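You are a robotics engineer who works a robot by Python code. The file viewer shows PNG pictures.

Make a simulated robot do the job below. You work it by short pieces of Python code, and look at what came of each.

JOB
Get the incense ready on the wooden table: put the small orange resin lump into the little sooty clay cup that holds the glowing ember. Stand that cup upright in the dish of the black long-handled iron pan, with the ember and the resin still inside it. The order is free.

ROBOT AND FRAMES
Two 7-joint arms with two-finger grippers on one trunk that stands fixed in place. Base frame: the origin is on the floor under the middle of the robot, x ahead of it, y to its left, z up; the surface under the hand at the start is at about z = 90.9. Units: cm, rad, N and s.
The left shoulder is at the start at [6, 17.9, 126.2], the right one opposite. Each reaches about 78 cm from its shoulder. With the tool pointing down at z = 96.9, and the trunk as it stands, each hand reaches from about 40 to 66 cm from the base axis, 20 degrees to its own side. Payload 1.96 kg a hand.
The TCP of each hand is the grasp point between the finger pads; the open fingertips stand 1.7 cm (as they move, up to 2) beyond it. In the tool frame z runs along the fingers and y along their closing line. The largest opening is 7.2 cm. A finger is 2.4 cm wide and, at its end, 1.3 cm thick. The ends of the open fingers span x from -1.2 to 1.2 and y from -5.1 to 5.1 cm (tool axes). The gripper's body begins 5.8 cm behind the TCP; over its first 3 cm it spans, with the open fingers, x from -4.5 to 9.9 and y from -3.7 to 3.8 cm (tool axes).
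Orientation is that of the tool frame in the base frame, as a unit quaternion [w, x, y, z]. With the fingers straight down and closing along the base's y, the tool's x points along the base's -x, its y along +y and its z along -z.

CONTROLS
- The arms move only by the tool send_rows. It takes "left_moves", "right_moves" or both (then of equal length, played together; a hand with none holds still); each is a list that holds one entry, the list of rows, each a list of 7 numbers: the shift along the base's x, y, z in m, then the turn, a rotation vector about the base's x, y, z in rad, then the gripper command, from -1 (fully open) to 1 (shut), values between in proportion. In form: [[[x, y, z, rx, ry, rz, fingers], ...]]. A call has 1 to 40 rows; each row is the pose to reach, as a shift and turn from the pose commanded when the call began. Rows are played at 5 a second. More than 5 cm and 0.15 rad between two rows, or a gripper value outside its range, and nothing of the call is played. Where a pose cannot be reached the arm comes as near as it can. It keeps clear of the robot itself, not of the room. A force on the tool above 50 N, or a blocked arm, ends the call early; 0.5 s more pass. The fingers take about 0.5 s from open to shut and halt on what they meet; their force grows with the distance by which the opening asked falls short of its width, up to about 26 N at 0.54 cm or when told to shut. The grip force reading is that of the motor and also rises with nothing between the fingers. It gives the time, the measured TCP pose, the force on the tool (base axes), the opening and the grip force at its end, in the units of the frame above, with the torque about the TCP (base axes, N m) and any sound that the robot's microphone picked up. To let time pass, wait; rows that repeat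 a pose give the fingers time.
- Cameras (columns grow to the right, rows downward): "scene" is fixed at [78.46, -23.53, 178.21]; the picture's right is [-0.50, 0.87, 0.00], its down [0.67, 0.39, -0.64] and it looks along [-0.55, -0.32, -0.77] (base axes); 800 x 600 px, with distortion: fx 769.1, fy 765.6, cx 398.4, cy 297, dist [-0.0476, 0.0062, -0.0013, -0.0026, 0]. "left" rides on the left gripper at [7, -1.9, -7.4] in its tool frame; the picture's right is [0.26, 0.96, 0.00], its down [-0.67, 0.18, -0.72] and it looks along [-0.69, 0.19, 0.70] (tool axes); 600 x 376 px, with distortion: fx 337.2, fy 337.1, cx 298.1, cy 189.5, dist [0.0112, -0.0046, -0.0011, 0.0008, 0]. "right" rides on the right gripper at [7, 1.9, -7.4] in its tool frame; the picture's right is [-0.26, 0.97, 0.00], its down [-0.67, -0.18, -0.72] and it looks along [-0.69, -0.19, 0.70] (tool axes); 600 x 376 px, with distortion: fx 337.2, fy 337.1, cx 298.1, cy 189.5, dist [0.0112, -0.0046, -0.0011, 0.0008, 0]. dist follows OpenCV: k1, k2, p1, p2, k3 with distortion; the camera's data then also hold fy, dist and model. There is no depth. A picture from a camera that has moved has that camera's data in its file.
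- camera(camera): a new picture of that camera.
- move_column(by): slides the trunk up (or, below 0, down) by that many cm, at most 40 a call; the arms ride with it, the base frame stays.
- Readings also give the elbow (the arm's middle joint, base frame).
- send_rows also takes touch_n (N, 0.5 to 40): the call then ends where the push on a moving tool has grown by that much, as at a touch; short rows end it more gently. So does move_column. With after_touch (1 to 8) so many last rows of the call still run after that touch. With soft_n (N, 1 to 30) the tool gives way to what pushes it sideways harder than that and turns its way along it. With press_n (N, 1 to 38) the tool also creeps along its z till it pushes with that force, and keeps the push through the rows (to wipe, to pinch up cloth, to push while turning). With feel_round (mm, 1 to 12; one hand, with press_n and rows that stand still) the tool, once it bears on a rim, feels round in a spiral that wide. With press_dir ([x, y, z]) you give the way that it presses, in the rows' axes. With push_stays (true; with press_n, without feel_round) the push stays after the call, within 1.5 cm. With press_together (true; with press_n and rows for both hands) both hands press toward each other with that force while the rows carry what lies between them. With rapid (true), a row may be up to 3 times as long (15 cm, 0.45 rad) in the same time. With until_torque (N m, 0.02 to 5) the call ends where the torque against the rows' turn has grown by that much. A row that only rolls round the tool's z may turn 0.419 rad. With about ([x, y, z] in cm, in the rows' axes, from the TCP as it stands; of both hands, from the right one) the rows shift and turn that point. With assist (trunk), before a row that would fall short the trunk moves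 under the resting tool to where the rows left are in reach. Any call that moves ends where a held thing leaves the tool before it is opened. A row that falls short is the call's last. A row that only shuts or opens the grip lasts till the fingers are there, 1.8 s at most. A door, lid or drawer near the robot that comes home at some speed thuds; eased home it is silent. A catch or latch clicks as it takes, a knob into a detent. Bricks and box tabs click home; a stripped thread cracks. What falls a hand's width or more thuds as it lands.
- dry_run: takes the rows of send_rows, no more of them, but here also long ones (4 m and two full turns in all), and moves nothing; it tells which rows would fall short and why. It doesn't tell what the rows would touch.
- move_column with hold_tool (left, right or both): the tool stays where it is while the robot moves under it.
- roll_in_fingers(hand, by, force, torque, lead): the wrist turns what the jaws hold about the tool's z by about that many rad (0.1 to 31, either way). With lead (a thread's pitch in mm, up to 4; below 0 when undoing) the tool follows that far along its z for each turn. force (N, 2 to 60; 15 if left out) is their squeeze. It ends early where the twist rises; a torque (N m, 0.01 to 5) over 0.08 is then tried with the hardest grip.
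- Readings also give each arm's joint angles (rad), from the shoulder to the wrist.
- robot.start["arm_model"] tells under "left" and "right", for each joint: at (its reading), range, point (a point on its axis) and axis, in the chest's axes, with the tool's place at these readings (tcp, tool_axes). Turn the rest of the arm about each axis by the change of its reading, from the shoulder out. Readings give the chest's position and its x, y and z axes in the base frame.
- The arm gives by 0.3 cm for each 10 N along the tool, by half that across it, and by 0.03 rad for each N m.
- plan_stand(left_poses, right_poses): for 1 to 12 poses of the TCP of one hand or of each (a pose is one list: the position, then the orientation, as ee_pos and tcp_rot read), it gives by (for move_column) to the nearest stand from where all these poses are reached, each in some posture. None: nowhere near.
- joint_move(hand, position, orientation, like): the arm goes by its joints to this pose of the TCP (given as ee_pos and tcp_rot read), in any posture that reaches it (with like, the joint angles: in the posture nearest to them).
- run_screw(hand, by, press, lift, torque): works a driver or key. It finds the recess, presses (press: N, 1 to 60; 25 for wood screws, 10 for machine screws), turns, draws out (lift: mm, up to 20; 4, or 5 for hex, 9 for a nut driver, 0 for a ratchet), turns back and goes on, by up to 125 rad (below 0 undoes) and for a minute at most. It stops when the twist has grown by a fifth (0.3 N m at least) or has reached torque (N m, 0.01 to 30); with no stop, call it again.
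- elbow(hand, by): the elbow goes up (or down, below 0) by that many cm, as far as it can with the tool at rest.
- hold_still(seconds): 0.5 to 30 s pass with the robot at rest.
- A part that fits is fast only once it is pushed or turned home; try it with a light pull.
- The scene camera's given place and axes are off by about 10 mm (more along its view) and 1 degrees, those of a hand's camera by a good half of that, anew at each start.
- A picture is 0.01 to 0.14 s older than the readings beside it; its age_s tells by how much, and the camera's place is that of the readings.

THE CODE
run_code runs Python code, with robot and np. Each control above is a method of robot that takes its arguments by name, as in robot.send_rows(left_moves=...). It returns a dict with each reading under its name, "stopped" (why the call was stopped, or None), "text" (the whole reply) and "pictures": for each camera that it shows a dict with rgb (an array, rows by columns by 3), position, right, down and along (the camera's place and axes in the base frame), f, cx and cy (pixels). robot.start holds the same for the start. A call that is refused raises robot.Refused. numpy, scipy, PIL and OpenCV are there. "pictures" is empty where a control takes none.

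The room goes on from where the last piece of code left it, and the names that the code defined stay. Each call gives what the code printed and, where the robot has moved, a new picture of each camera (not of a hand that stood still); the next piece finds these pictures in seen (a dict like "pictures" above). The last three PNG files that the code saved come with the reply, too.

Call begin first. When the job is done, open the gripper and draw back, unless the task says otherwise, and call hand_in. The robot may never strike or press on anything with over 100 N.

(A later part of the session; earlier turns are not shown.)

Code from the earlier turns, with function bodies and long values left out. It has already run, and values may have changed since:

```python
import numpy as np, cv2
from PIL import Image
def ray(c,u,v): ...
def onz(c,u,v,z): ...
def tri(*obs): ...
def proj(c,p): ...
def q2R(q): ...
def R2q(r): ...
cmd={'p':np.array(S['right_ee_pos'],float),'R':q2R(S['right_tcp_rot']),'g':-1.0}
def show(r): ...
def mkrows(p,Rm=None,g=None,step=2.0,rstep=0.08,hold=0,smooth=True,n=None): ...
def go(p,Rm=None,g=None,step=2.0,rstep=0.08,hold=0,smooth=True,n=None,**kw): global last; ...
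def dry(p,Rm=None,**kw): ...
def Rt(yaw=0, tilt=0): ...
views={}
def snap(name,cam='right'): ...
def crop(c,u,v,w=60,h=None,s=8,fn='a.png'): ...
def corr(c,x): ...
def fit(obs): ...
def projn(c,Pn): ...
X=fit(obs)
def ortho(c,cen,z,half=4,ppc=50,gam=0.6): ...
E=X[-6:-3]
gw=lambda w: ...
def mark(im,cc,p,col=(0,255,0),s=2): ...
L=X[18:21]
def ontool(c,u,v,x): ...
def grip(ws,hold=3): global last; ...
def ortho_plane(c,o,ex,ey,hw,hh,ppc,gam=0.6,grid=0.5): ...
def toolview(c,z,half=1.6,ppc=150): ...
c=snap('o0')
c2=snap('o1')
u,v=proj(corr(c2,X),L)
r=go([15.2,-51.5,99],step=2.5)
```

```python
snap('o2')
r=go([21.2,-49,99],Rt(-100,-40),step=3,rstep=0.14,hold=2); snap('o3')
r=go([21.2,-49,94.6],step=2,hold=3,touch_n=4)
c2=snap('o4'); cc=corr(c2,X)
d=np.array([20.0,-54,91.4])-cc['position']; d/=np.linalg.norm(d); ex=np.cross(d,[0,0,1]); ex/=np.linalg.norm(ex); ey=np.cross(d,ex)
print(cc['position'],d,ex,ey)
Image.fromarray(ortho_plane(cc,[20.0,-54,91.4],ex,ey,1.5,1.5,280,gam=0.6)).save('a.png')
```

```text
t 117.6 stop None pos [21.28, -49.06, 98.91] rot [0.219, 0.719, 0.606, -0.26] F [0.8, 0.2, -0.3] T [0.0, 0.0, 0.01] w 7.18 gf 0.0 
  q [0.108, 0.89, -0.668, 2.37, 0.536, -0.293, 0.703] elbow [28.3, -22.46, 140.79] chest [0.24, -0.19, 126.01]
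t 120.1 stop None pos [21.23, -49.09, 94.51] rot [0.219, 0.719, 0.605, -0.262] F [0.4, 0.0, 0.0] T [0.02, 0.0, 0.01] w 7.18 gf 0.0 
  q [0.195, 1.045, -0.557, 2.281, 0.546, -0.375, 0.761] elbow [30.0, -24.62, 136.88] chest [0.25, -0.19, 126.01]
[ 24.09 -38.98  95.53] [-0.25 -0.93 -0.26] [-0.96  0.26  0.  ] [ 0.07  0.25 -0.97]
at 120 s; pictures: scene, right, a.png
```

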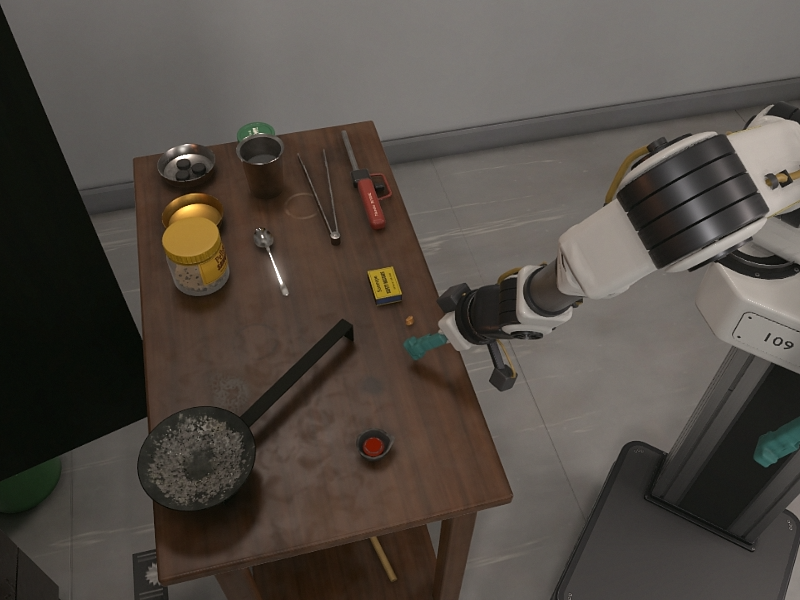

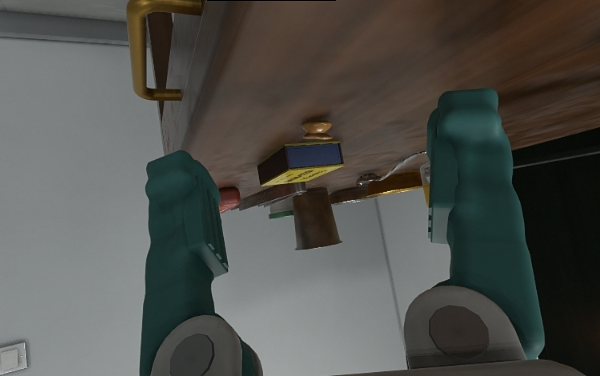

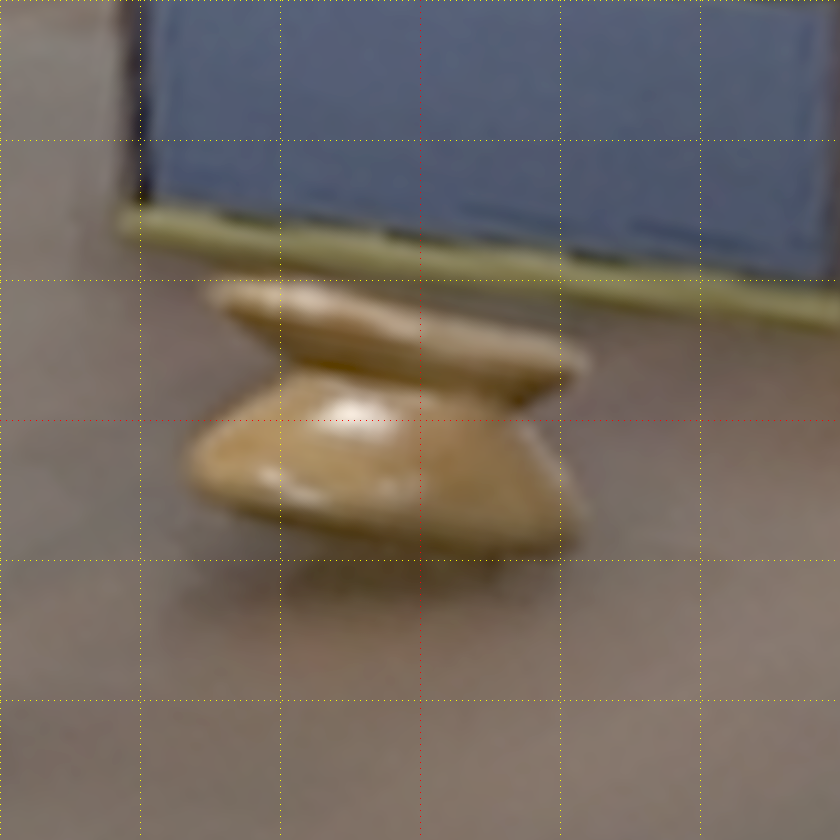

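```python
r=go([21.2,-49,99],step=2.5)
r=go([15.2,-51.5,99],Rt(-27,-40),step=3,rstep=0.12)
ims=[]
L2=np.array([20.0,-54.0,91.6])
for i,(p,y) in enumerate([([19,-53.9,98.5],-13),([20.0,-54,99.5],167),([20.0,-54,98.5],77)]):
    if i==1: r=go([20,-54,100],Rt(77),step=3,rstep=0.14)
    r=go(p,Rt(y),step=3,rstep=0.14,hold=3)
    c=snap('p%d'%i); ims.append(ortho_plane(corr(c,X),L2,[1,0,0],[0,-1,0],1.5,1.5,150,gam=0.7))
Image.fromarray(np.hstack(ims)).save('a.png')
```

```text
t 121.1 stop None pos [21.19, -48.98, 98.92] rot [0.219, 0.719, 0.606, -0.26] F [-0.1, -0.8, 0.4] T [-0.02, -0.04, 0.0] w 7.18 gf 0.0 
  q [0.115, 0.887, -0.665, 2.372, 0.538, -0.297, 0.696] elbow [28.32, -22.58, 140.74] chest [0.23, -0.17, 126.0]
t 124.5 stop None pos [15.21, -51.58, 98.82] rot [0.333, 0.222, 0.913, -0.078] F [-0.5, -0.1, 0.5] T [0.0, 0.03, 0.01] w 7.18 gf 0.1 
  q [0.826, 0.981, -0.761, 2.285, -1.107, -1.196, 0.457] elbow [20.31, -36.91, 139.17] chest [0.08, -0.12, 125.97]
t 126.8 stop None pos [18.99, -53.94, 98.43] rot [-0.001, 0.114, 0.994, 0.0] F [0.5, -0.2, -0.4] T [0.0, 0.0, 0.02] w 7.18 gf 0.0 
  q [0.4, 1.11, -0.97, 1.927, -1.883, -0.888, 1.299] elbow [28.17, -30.45, 136.35] chest [0.22, -0.13, 125.96]
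t 130.5 stop None pos [19.99, -54.1, 99.91] rot [0.001, -0.623, 0.782, 0.004] F [0.3, 0.8, 0.7] T [-0.02, 0.02, 0.0] w 7.18 gf 0.1 
  q [0.48, 0.956, -0.85, 1.918, -2.101, -0.792, -0.141] elbow [25.66, -31.06, 139.45] chest [0.22, -0.14, 125.96]
t 134.6 stop None pos [20.07, -54.04, 99.44] rot [-0.001, 0.994, -0.114, 0.0] F [-0.5, -0.4, 0.2] T [0.0, 0.01, 0.01] w 7.18 gf 0.1 
  q [0.7, 0.827, -0.576, 1.913, -2.391, -0.628, -1.532] elbow [21.53, -33.58, 141.99] chest [0.05, -0.22, 126.12]
t 138.7 stop None pos [20.01, -54.13, 98.33] rot [0.001, -0.622, 0.783, 0.002] F [0.2, -0.2, 0.5] T [0.01, -0.01, -0.02] w 7.18 gf 0.1 
  q [0.513, 0.984, -0.803, 1.902, -2.082, -0.761, -0.15] elbow [25.73, -31.79, 139.29] chest [0.14, -0.16, 125.98]
at 139 s; pictures: scene, right, a.png
```

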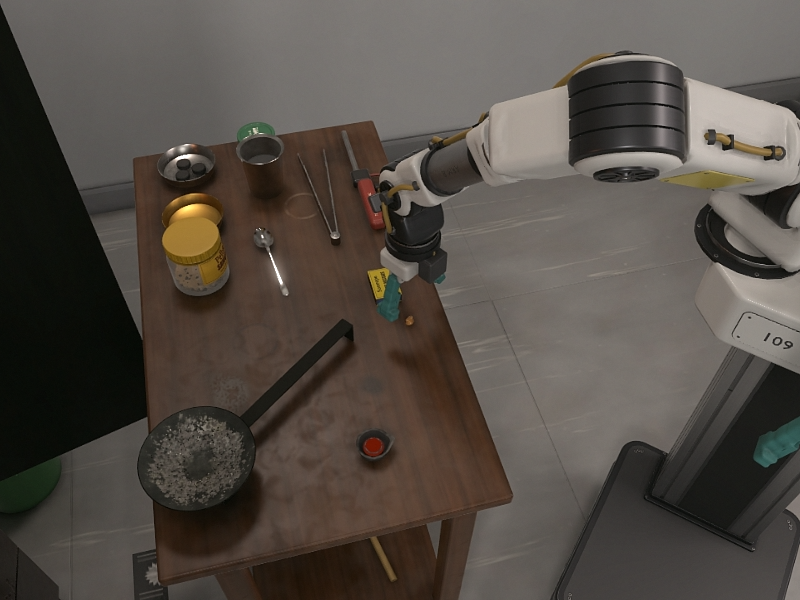

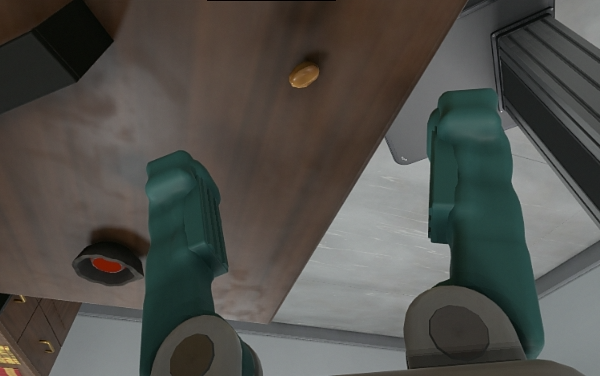

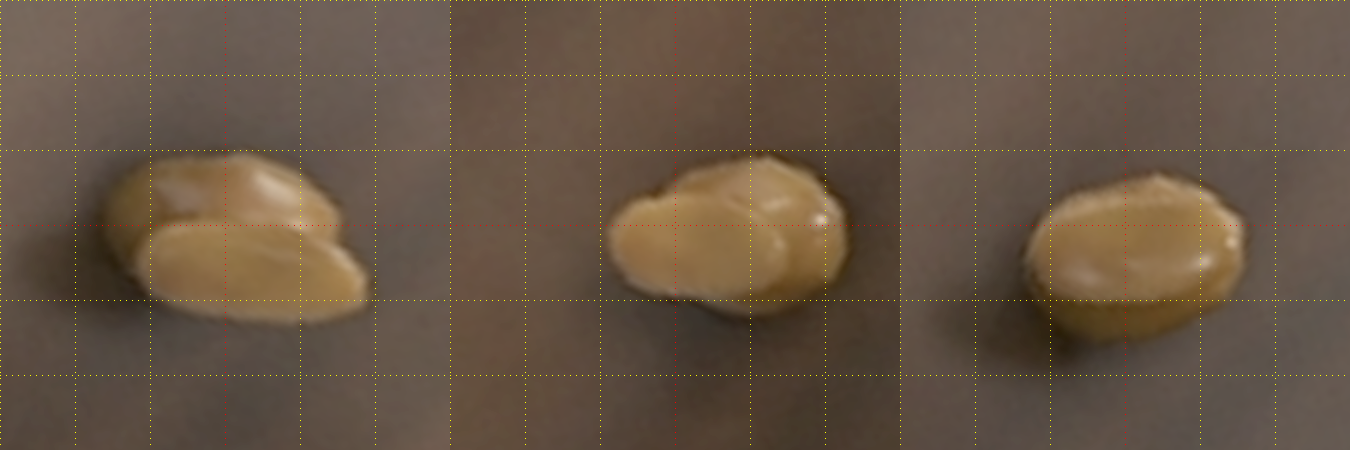

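```python
r=go([20.15,-54.17,96.5],Rt(88),g=gw(2.6),step=1.5,hold=1)
r=go([20.15,-54.17,93.3],step=1.0,hold=3)
c=snap('p3')
r=grip([2.25,1.9]); c2=snap('p4')
Image.fromarray(np.hstack([toolview(k,k['tcp'][2]-91.65) for k in(c,c2)])).save('a.png')
```

```text
t 139.9 stop None pos [20.23, -54.18, 96.45] rot [0.001, -0.695, 0.719, 0.0] F [0.8, -0.6, 0.2] T [0.0, 0.01, 0.04] w 2.56 gf 0.0 
  q [0.564, 1.016, -0.735, 1.878, -2.068, -0.707, -0.354] elbow [25.51, -32.99, 138.08] chest [0.14, -0.16, 125.99]
t 141.5 stop None pos [20.12, -54.18, 93.26] rot [0.001, -0.695, 0.719, 0.0] F [0.6, -0.1, 0.1] T [0.01, 0.0, -0.02] w 2.56 gf 0.1 
  q [0.609, 1.1, -0.675, 1.827, -2.007, -0.663, -0.387] elbow [25.54, -34.04, 136.14] chest [0.14, -0.16, 125.98]
t 142.9 stop None pos [20.07, -54.18, 93.23] rot [0.001, -0.695, 0.719, 0.001] F [-0.1, 0.0, 0.1] T [0.04, -0.02, -0.03] w 1.85 gf 0.0 
  q [0.609, 1.101, -0.677, 1.826, -2.009, -0.665, -0.386] elbow [25.54, -34.04, 136.14] chest [0.14, -0.16, 125.99]
at 143 s; pictures: scene, right, a.png
```

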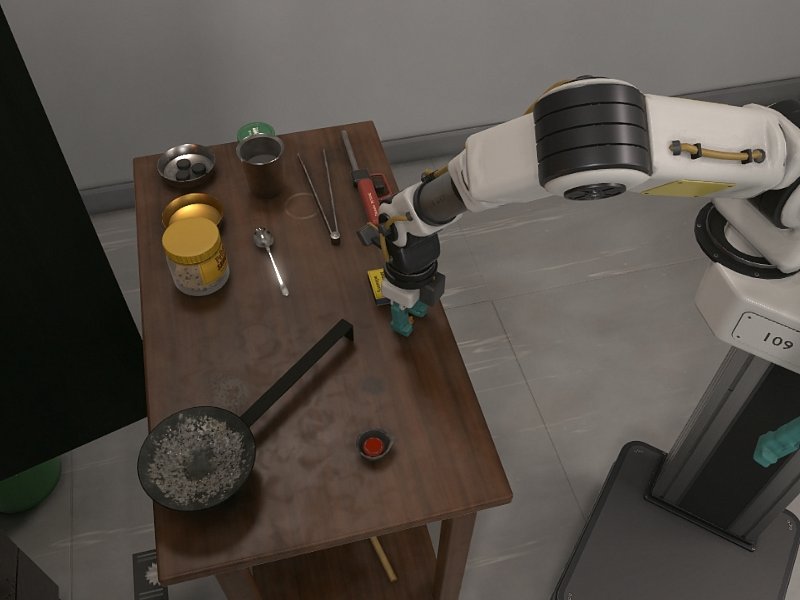

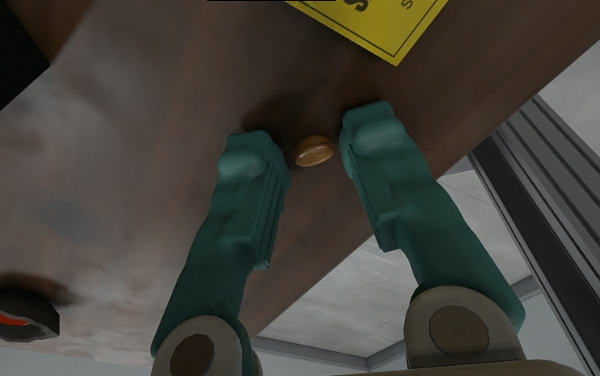

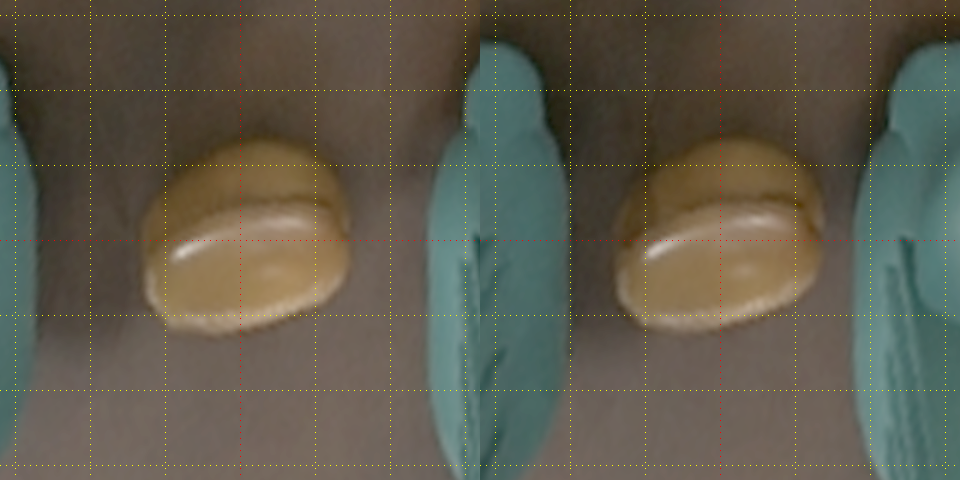

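```python
r=go([20.15,-54.12,92.97],Rt(90),n=4,hold=3)
r=grip([1.5]); c=snap('p5')
r=grip([1.12]); c2=snap('p6')
Image.fromarray(np.hstack([toolview(k,1.14) for k in(c,c2)])).save('a.png')
```

```text
t 144.4 stop None pos [20.22, -54.13, 92.93] rot [0.0, -0.706, 0.709, 0.002] F [-0.1, -0.3, -0.6] T [-0.03, 0.02, 0.01] w 1.85 gf 0.0 
  q [0.611, 1.105, -0.67, 1.822, -2.012, -0.661, -0.41] elbow [25.51, -34.18, 135.71] chest [0.14, -0.16, 125.99]
t 145.9 stop None pos [20.17, -54.25, 92.97] rot [0.001, -0.706, 0.708, 0.003] F [0.2, 0.1, 0.1] T [0.0, 0.02, -0.02] w 1.49 gf 0.0 
  q [0.613, 1.107, -0.67, 1.822, -2.011, -0.66, -0.415] elbow [25.51, -34.18, 135.71] chest [0.14, -0.16, 125.99]
t 146.9 stop None pos [20.2, -54.26, 92.98] rot [0.0, -0.706, 0.708, 0.004] F [-0.1, 0.1, -0.3] T [0.01, -0.02, 0.03] w 1.11 gf 0.4 
  q [0.611, 1.108, -0.67, 1.82, -2.012, -0.661, -0.412] elbow [25.68, -34.21, 135.44] chest [0.13, -0.15, 125.99]
at 147 s; pictures: scene, right, a.png
```

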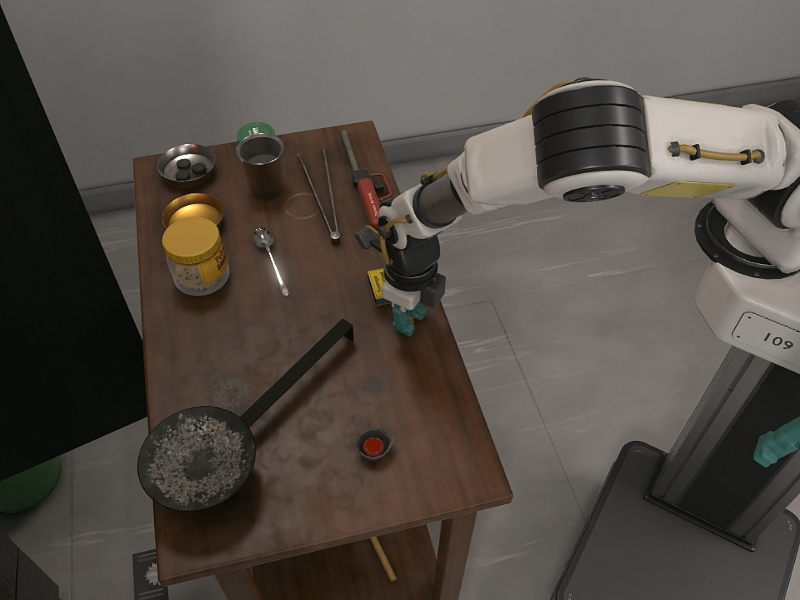

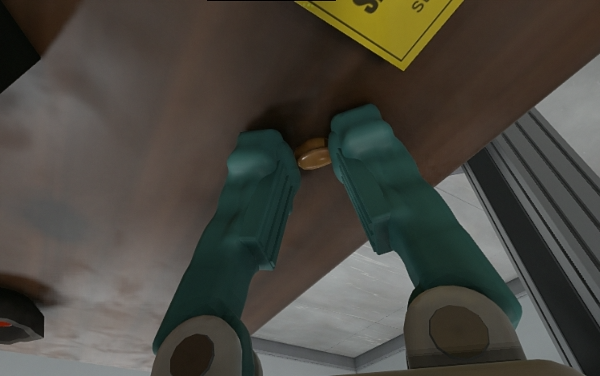

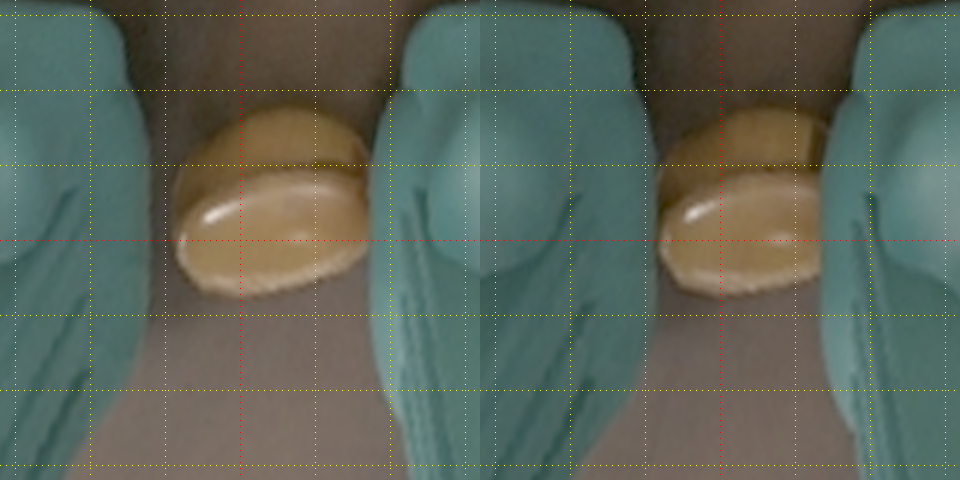

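```python
r=grip([0.8],hold=5); print(r.get('right_mean force')); c=snap('p7')
Image.fromarray(np.hstack([toolview(k,1.14) for k in(views['p6'],c)])).save('a.png')
```

```text
t 148.5 stop None pos [20.17, -54.16, 93.03] rot [-0.003, 0.707, -0.707, -0.001] F [-0.2, 1.0, 3.8] T [0.02, 0.03, -0.02] w 0.96 gf 5.4 
  q [0.616, 1.105, -0.67, 1.822, -2.011, -0.665, -0.419] elbow [25.52, -34.21, 135.72] chest [0.11, -0.11, 125.99]
[-0.38, 0.21, 2.23]
at 149 s; pictures: scene, a.png
```

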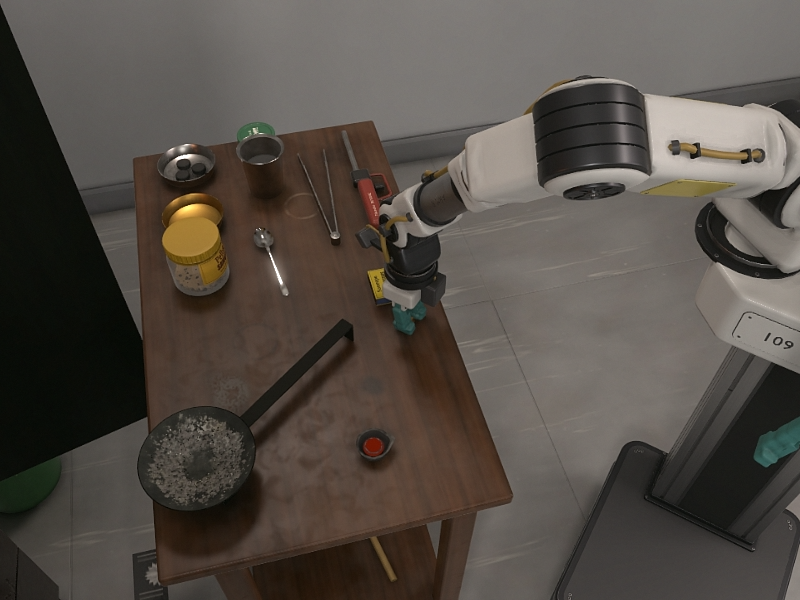

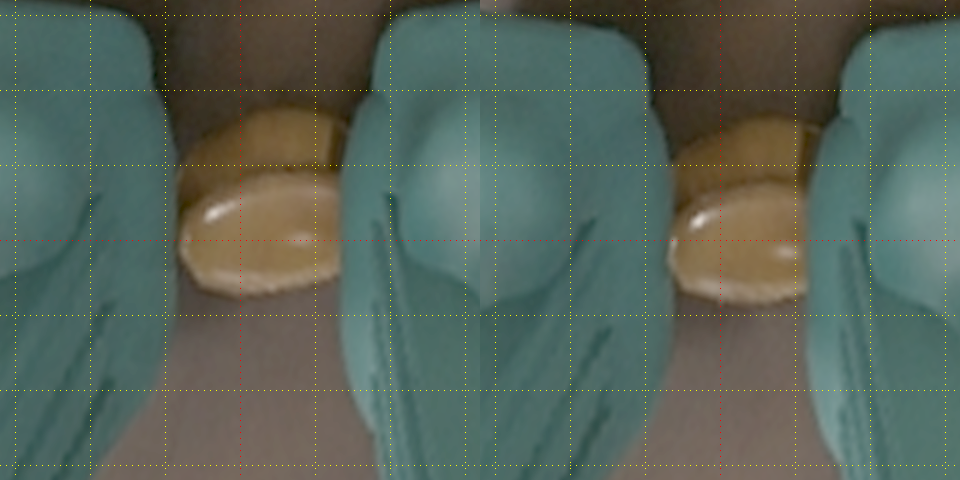

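```python
import io,contextlib
def quiet(f,*a,**k):
    with contextlib.redirect_stdout(io.StringIO()): return f(*a,**k)
def line(r,tag=''):
    print(tag,'cmd',cmd['p'],'pos',r['right_ee_pos'],'w',r['right_grip_width'],'gf',r['right_finger_force'],'Fm',r.get('right_mean force'),'F',r['right_force'],(r['stopped'] or '')[:60])
ims=[]
r=robot.hold_still(seconds=1.5); last=r; line(r)
for i in range(6):
    r=quiet(go,cmd['p']+[0,0,0.05],n=1,hold=5); line(r)
    ims.append(toolview(snap('q'),1.14,half=1.3,ppc=150))
    if r['stopped']: break
while len(ims)<6: ims.append(ims[-1]*0)
Image.fromarray(np.vstack([np.hstack(ims[:3]),np.hstack(ims[3:])])).save('a.png')
```

```text
cmd [ 20.15 -54.12  92.97] pos [20.18, -54.16, 93.03] w 0.96 gf 5.8 Fm [-0.53, -0.03, 3.75] F [-0.1, -0.5, 4.0] 
 cmd [ 20.15 -54.12  93.02] pos [20.07, -54.1, 93.02] w 0.96 gf 5.4 Fm [-0.11, 0.13, 0.81] F [-0.8, 0.8, 0.5] 
 cmd [ 20.15 -54.12  93.07] pos [20.07, -54.1, 93.02] w 0.96 gf 5.9 Fm [0.1, 0.34, 0.69] F [0.6, 0.2, 0.8] 
 cmd [ 20.15 -54.12  93.12] pos [20.11, -54.15, 93.08] w 0.96 gf 5.8 Fm [0.08, -0.08, 0.24] F [0.0, 0.4, -0.7] 
 cmd [ 20.15 -54.12  93.17] pos [20.11, -54.15, 93.08] w 0.96 gf 5.6 Fm [-0.06, -0.08, 0.01] F [0.1, -0.5, -0.1] 
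 cmd [ 20.15 -54.12  93.22] pos [20.11, -54.15, 93.08] w 0.96 gf 5.5 Fm [-0.03, -0.18, -0.12] F [-0.5, 0.5, -0.2] 
 cmd [ 20.15 -54.12  93.27] pos [20.2, -54.13, 93.36] w 0.96 gf 6.1 Fm [-0.14, -0.05, 0.13] F [-0.5, 0.7, -0.4]
at 158 s; pictures: scene, a.png
```

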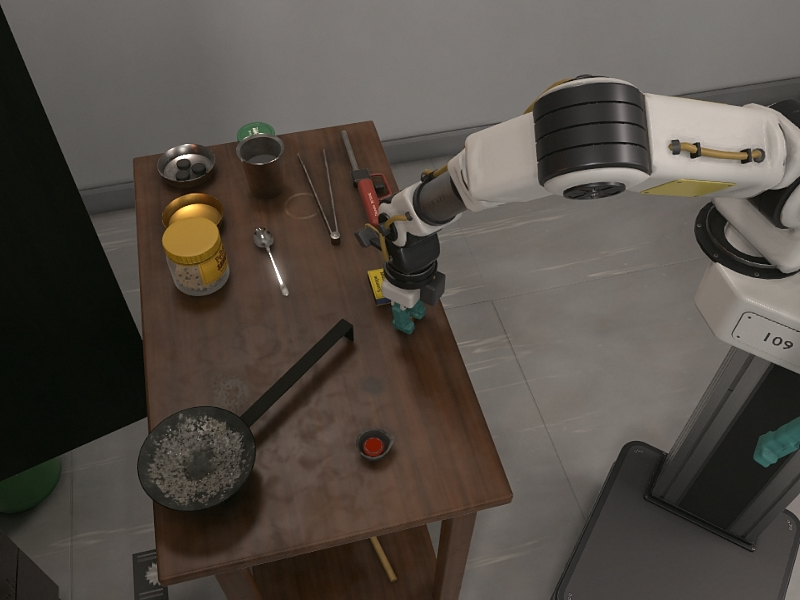

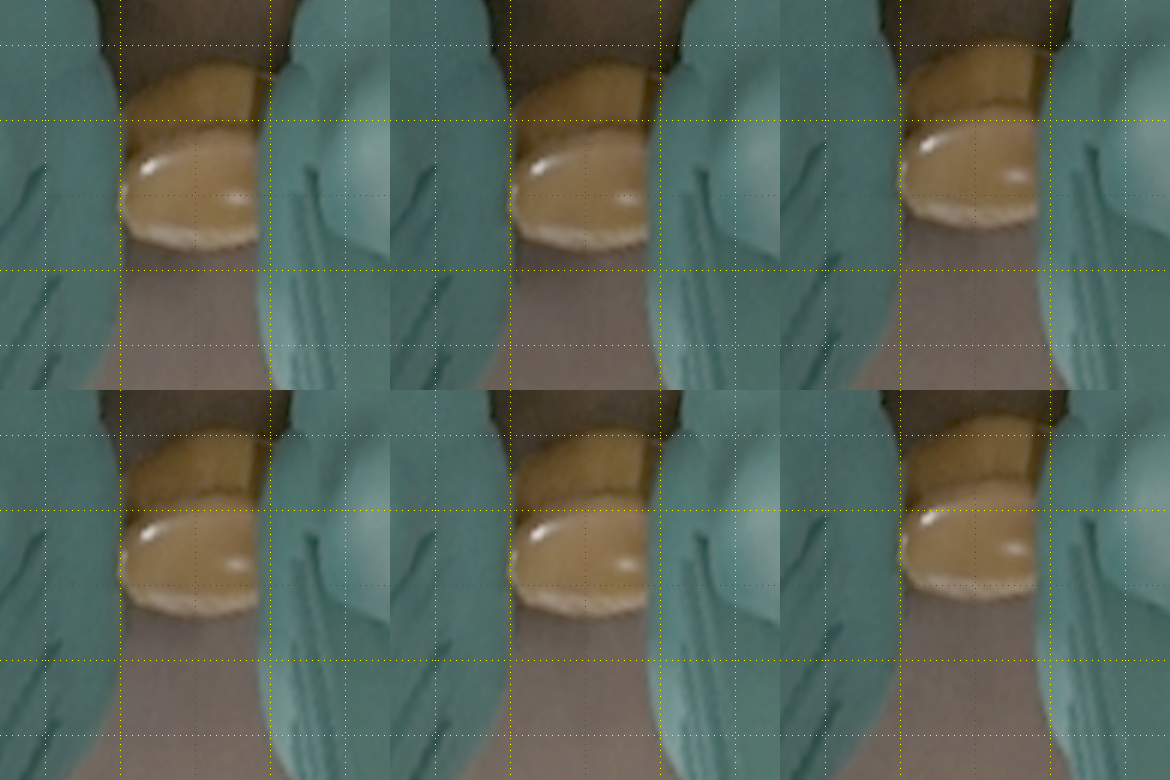

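```python
ims=[toolview(snap('q'),1.14,half=1.3,ppc=150)]
r=quiet(go,cmd['p']+[0,0,0.5],n=6,hold=3); line(r); ims.append(toolview(snap('q'),1.14,half=1.3,ppc=150))
r=robot.hold_still(seconds=6); last=r; line(r); ims.append(toolview(snap('q'),1.14,half=1.3,ppc=150))
Image.fromarray(np.hstack(ims)).save('a.png')
```

```text
cmd [ 20.15 -54.12  93.77] pos [20.08, -54.18, 93.71] w 0.96 gf 5.6 Fm [0.02, 0.26, 0.07] F [-0.3, -0.6, 0.1] 
 cmd [ 20.15 -54.12  93.77] pos [20.08, -54.18, 93.7] w 0.96 gf 5.5 Fm [-0.02, -0.1, -0.07] F [0.8, -0.1, 0.2]
at 166 s; pictures: scene, right, a.png
```

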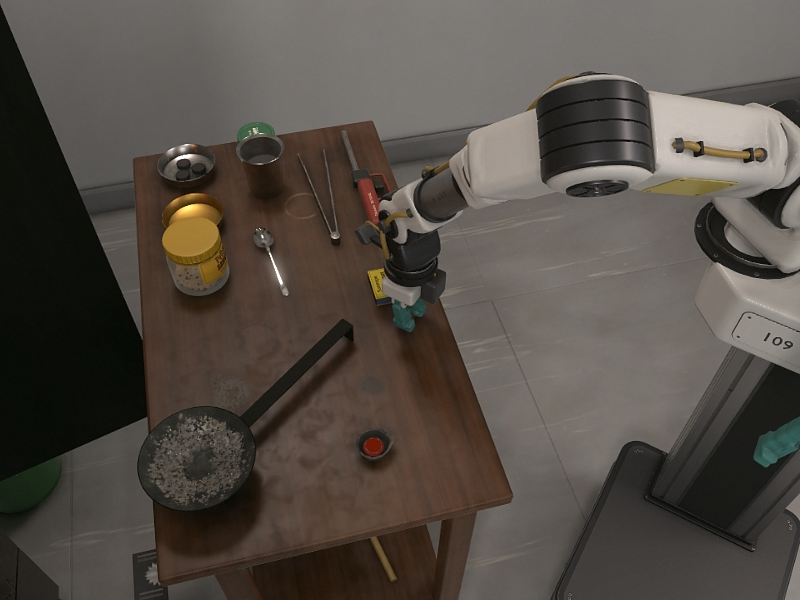

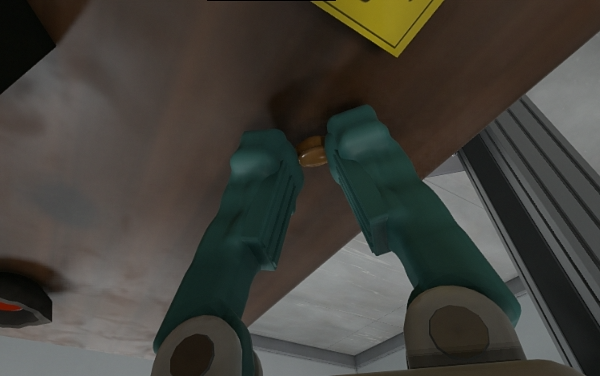

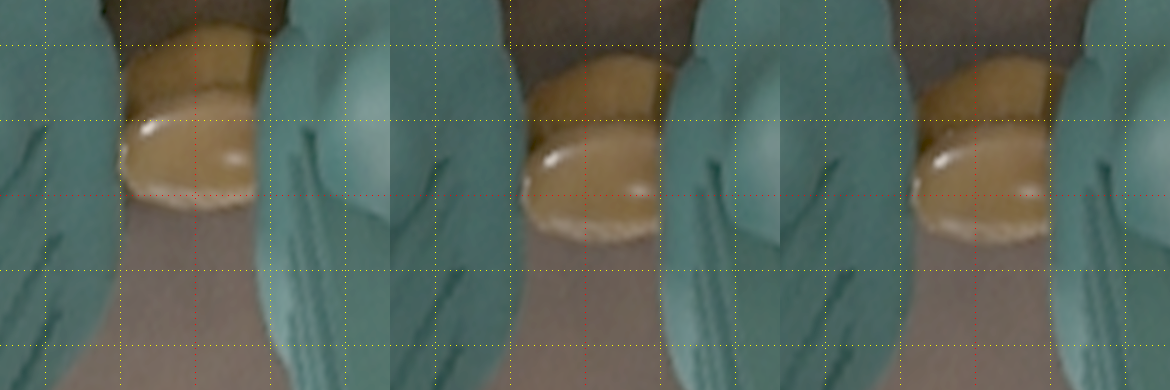

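```python
r=go([33.5,-49.8,93.9],step=0.9,hold=1)
if not r['stopped']:
    r=go([33.8,-49.7,95.6],step=0.5)
if not r['stopped']:
    r=go([39.72,-47.85,95.6],step=0.7,hold=3)
c=snap('r0')
Image.fromarray(np.hstack([ortho(corr(c,X),E,z,half=3,ppc=80) for z in (92.6,92.0)])).save('a.png')
```

```text
NOT AS PLANNED: time_s: 168.6
left_ee_pos: [33.5, -5.79, 117.61]
left_tcp_rot: [0.002, -0.001, 1.0, 0.001]
left_force: [-0.4, 0.0, -0.4]
left_ft_torque: [0.03, 0.03, 0.01]
left_grip_width: 7.19
left_finger_force: 0.0
left_joint angles: [-0.651, 0.188, 0.065, 2.002, -0.019, 0.949, 0.728]
left_elbow: [12.55, 12.8, 151.82]
right_ee_pos: [25.84, -52.32, 93.76]
right_tcp_rot: [0.004, -0.706, 0.708, 0.002]
right_force: [-0.3, -0.3, -0.5]
right_ft_torque: [-0.02, -0.01, -0.02]
right_grip_width: 0.68
right_finger_force: 0.0
right_joint angles: [0.459, 1.098, -0.689, 1.801, -2.033, -0.693, -0.243]
right_elbow: [27.97, -30.79, 135.83]
right joints allow a turn about the tool's z of: [3.316, -3.316]
trunk travel left (down, up): [-80.6, 18.4]
chest position: [0.14, -0.18, 125.98]
chest axes: [[1.0, 0.0001, -0.001], [-0.0001, 1.0, 0.0018], [0.001, -0.0018, 1.0]]
stopped in row 13 (right hand): the held thing left the tool; the commanded pose is now the measured one
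t 168.6 stop stopped in row 13 (right hand): the held thing left the tool; the commanded pose is now the measured one pos [25.84, -52.32, 93.76] rot [0.004, -0.706, 0.708, 0.002] F [-0.3, -0.3, -0.5] T [-0.02, -0.01, -0.02] w 0.68 gf 0.0 
  q [0.459, 1.098, -0.689, 1.801, -2.033, -0.693, -0.243] elbow [27.97, -30.79, 135.83] chest [0.14, -0.18, 125.98]
at 169 s; pictures: scene, right, a.png
```

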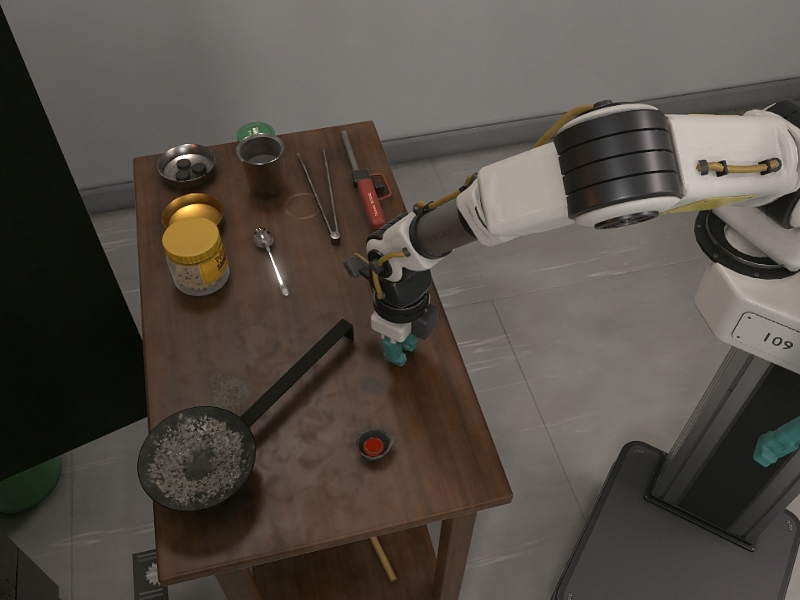

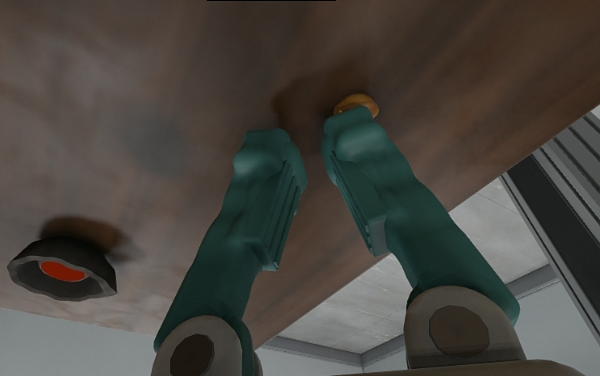

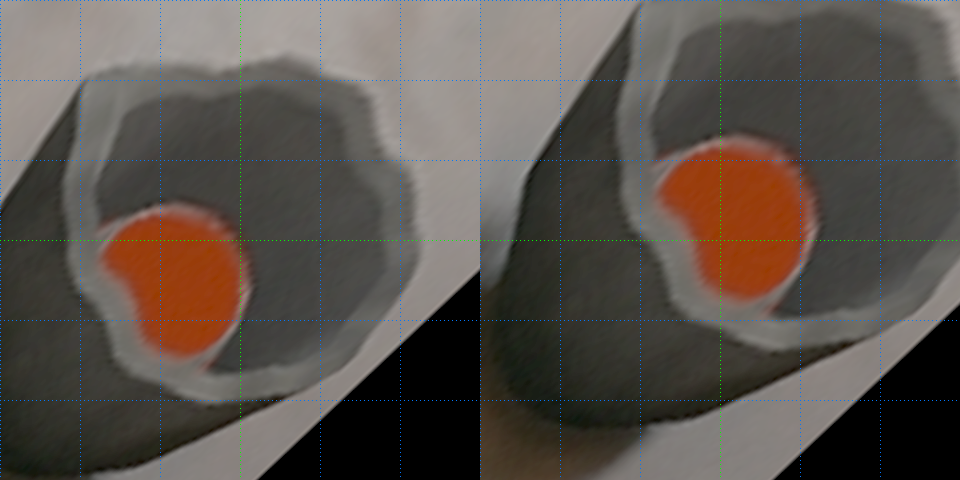

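```python
r=go(cmd['p']+[0,0,3],step=1.0)
r=go([24,-53.3,98],g=gw(6),hold=3)
c=snap('s1')
def findlump(c,guess,z=91.4,w=30):
    cc=corr(c,X); u,v=proj(cc,guess); u=int(u);v=int(v)
    u0,v0=max(0,u-w),max(0,v-w)
    sub=c['rgb'][v0:v+w,u0:u+w]; big=cv2.resize(sub,None,fx=6,fy=6,interpolation=cv2.INTER_CUBIC).astype(float)
    m=(((big[...,0]-big[...,2])>48)&(big[...,1]>0.45*big[...,0])).astype(np.uint8); m=cv2.morphologyEx(m,cv2.MORPH_CLOSE,np.ones((11,11)))
    cs,_=cv2.findContours(m,cv2.RETR_EXTERNAL,cv2.CHAIN_APPROX_NONE); k=cv2.convexHull(max(cs,key=cv2.contourArea)); M=cv2.moments(k)
    uv=(u0+(M['m10']/M['m00']+.5)/6-.5,v0+(M['m01']/M['m00']+.5)/6-.5)
    return onz(cc,*uv,z),uv
L3,uv=findlump(c,[24,-53.3,91.4],w=45); print(L3,uv)
Image.fromarray(ortho_plane(corr(c,X),L3,[1,0,0],[0,-1,0],1.5,1.5,200,gam=0.7)).save('a.png')
```

```text
t 170.1 stop None pos [26.01, -52.3, 96.89] rot [0.003, -0.707, 0.707, 0.001] F [-1.4, 0.1, 0.3] T [0.03, 0.0, 0.02] w 0.68 gf 0.0 
  q [0.414, 1.028, -0.749, 1.841, -2.08, -0.74, -0.213] elbow [27.21, -29.78, 137.73] chest [0.16, -0.14, 125.98]
t 171.2 stop None pos [24.15, -53.12, 98.06] rot [0.003, -0.707, 0.707, 0.003] F [0.1, -0.5, -0.1] T [0.0, 0.0, 0.02] w 5.96 gf 0.6 
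  q [0.445, 1.005, -0.78, 1.854, -2.101, -0.764, -0.251] elbow [26.57, -30.53, 138.59] chest [0.18, -0.14, 125.98]
[ 24.08 -53.07  91.4 ] (306.1139050008913, 85.37051229311504)
at 171 s; pictures: scene, right, a.png
```

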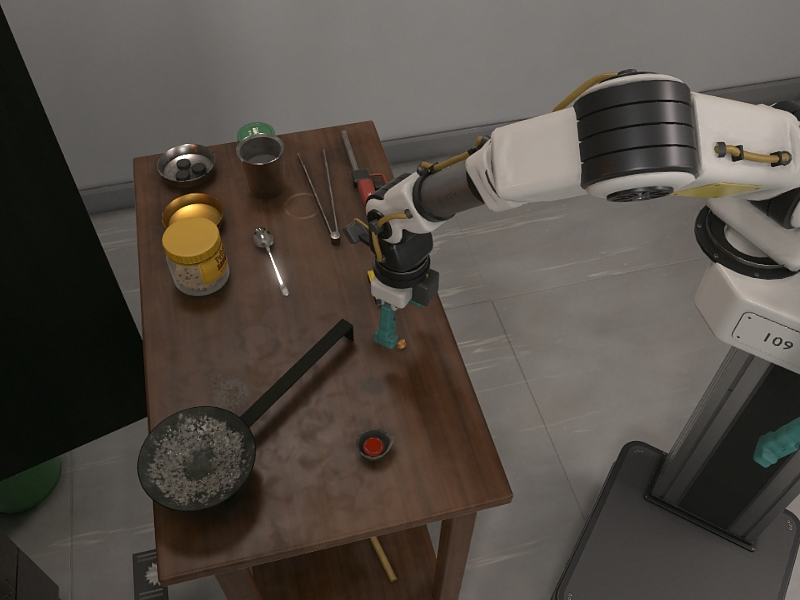

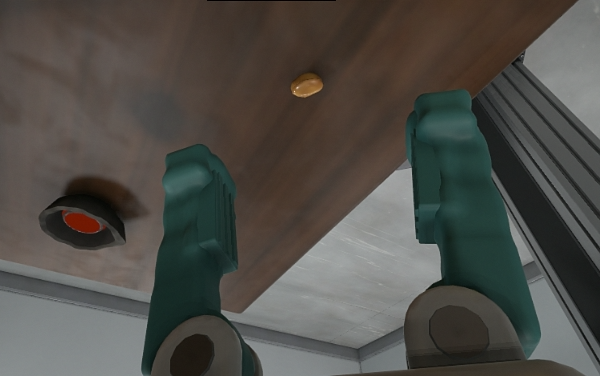

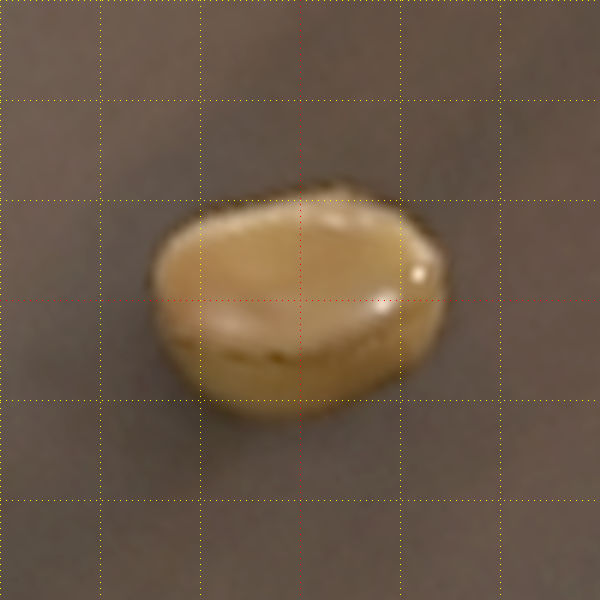

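```python
r=quiet(go,[24.1,-53.1,95.5],Rt(90),g=gw(2.6),step=1.5,hold=1); line(r)
r=quiet(go,[24.1,-53.1,93.3],step=0.8,hold=2); line(r)
r=quiet(grip,[2.2,1.8]); line(r)
r=quiet(go,[24.1,-53.1,92.7],n=8,hold=4); line(r)
ims=[toolview(snap('t0'),1.14,half=1.3)]
r=quiet(grip,[1.45],hold=4); line(r); ims.append(toolview(snap('t1'),1.14,half=1.3))
r=quiet(grip,[0.9],hold=5); line(r); ims.append(toolview(snap('t2'),1.14,half=1.3))
Image.fromarray(np.hstack(ims)).save('a.png')
```

```text
cmd [ 24.1 -53.1  95.5] pos [24.17, -53.05, 95.42] w 2.54 gf 0.2 Fm None F [-1.0, 0.0, 0.1] 
 cmd [ 24.1 -53.1  93.3] pos [24.08, -53.09, 93.38] w 2.54 gf 0.1 Fm [-0.04, -0.47, -0.41] F [0.4, 0.4, -0.1] 
 cmd [ 24.1 -53.1  93.3] pos [24.08, -53.05, 93.4] w 1.76 gf 0.0 Fm [0.2, -0.07, -0.02] F [0.6, -0.4, -0.8] 
 cmd [ 24.1 -53.1  92.7] pos [24.15, -52.99, 92.82] w 1.76 gf 0.5 Fm [-0.14, 1.18, 3.14] F [-1.3, 0.9, 3.7] 
 cmd [ 24.1 -53.1  92.7] pos [24.15, -53.0, 92.8] w 1.41 gf 0.1 Fm [-0.24, 0.49, 2.48] F [0.4, -0.2, 2.5] 
 cmd [ 24.1 -53.1  92.7] pos [24.13, -52.99, 92.77] w 1.16 gf 11.0 Fm [0.09, 0.38, 1.52] F [-0.4, -0.1, 1.4]
at 181 s; pictures: scene, right, a.png
```

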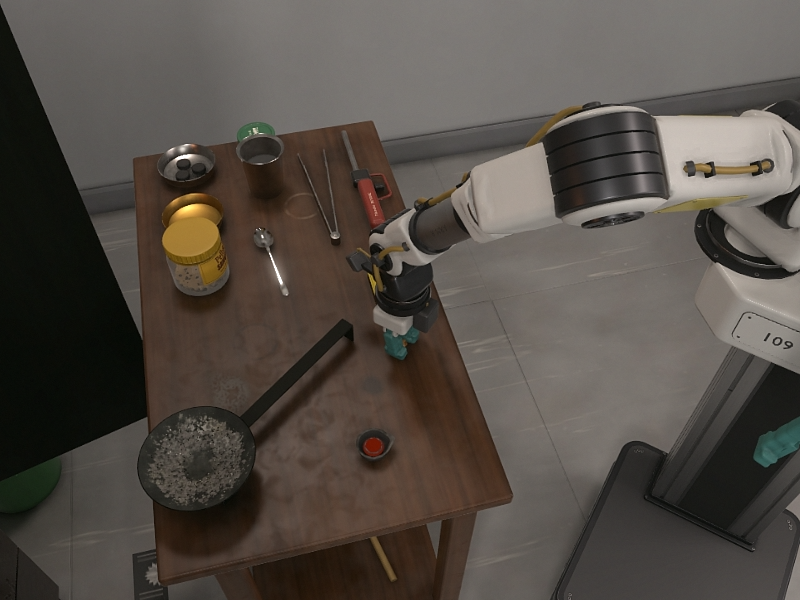

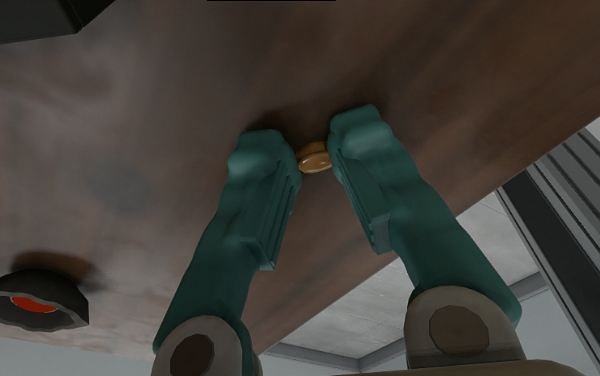

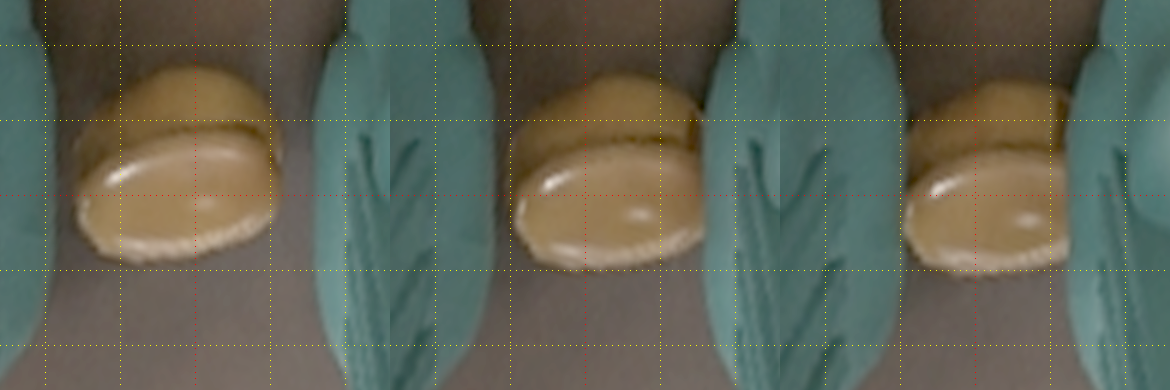

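```python
r=quiet(go,cmd['p']+[0,0,0.9],n=10,hold=4); line(r)
ims=[toolview(snap('t3'),1.14,half=1.3)]
for p in ([28.5,-51.5,93.6],[33.5,-49.8,93.6]):
    if r['stopped']: break
    r=quiet(go,p,step=0.5,hold=2); line(r); ims.append(toolview(snap('t4'),1.14,half=1.3))
Image.fromarray(np.hstack(ims)).save('a.png')
```

```text
cmd [ 24.1 -53.1  93.6] pos [24.09, -52.94, 93.69] w 1.16 gf 10.8 Fm [0.03, 0.43, -0.22] F [0.1, 0.1, -0.7] 
 cmd [ 28.5 -51.5  93.6] pos [28.52, -51.43, 93.61] w 1.16 gf 11.0 Fm [-0.2, 0.03, 0.04] F [0.6, -0.3, -1.1] 
 cmd [ 33.5 -49.8  93.6] pos [33.54, -49.73, 93.59] w 1.16 gf 11.1 Fm [0.0, 0.23, 0.11] F [0.1, -0.1, -0.1]
at 191 s; pictures: scene, right, a.png
```

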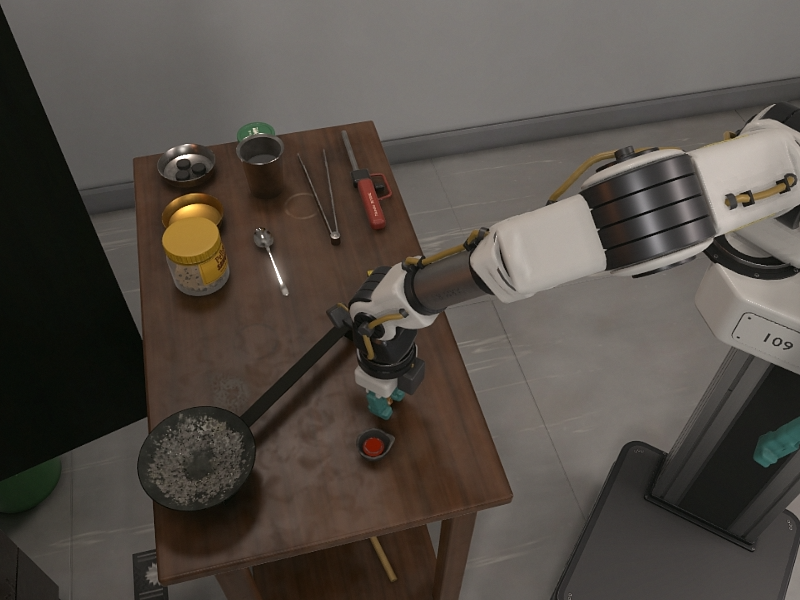

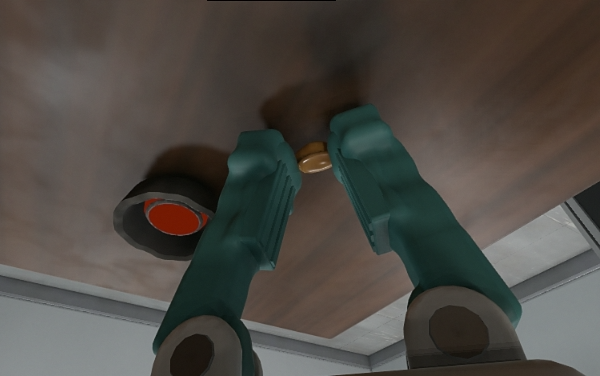

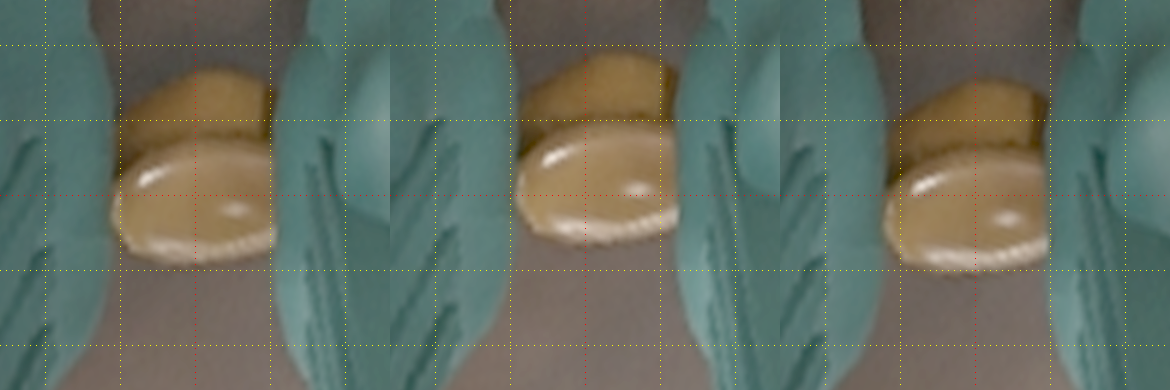

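```python
r=quiet(go,[33.8,-49.7,95.5],step=0.4); line(r)
if not r['stopped']:
    r=quiet(go,[39.7,-47.85,95.5],step=0.5,hold=3); line(r)
c=snap('r1')
Image.fromarray(np.hstack([ortho(corr(c,X),E,z,half=3,ppc=80) for z in (92.6,92.0)])).save('a.png')
```

```text
cmd [ 33.8 -49.7  95.5] pos [33.89, -49.7, 95.55] w 1.16 gf 10.9 Fm None F [0.5, 0.0, 0.4] 
 cmd [ 39.7  -47.85  95.5 ] pos [39.75, -47.83, 95.54] w 1.16 gf 11.2 Fm [0.1, -0.06, -0.01] F [-0.3, -0.4, -0.9]
at 198 s; pictures: scene, right, a.png
```

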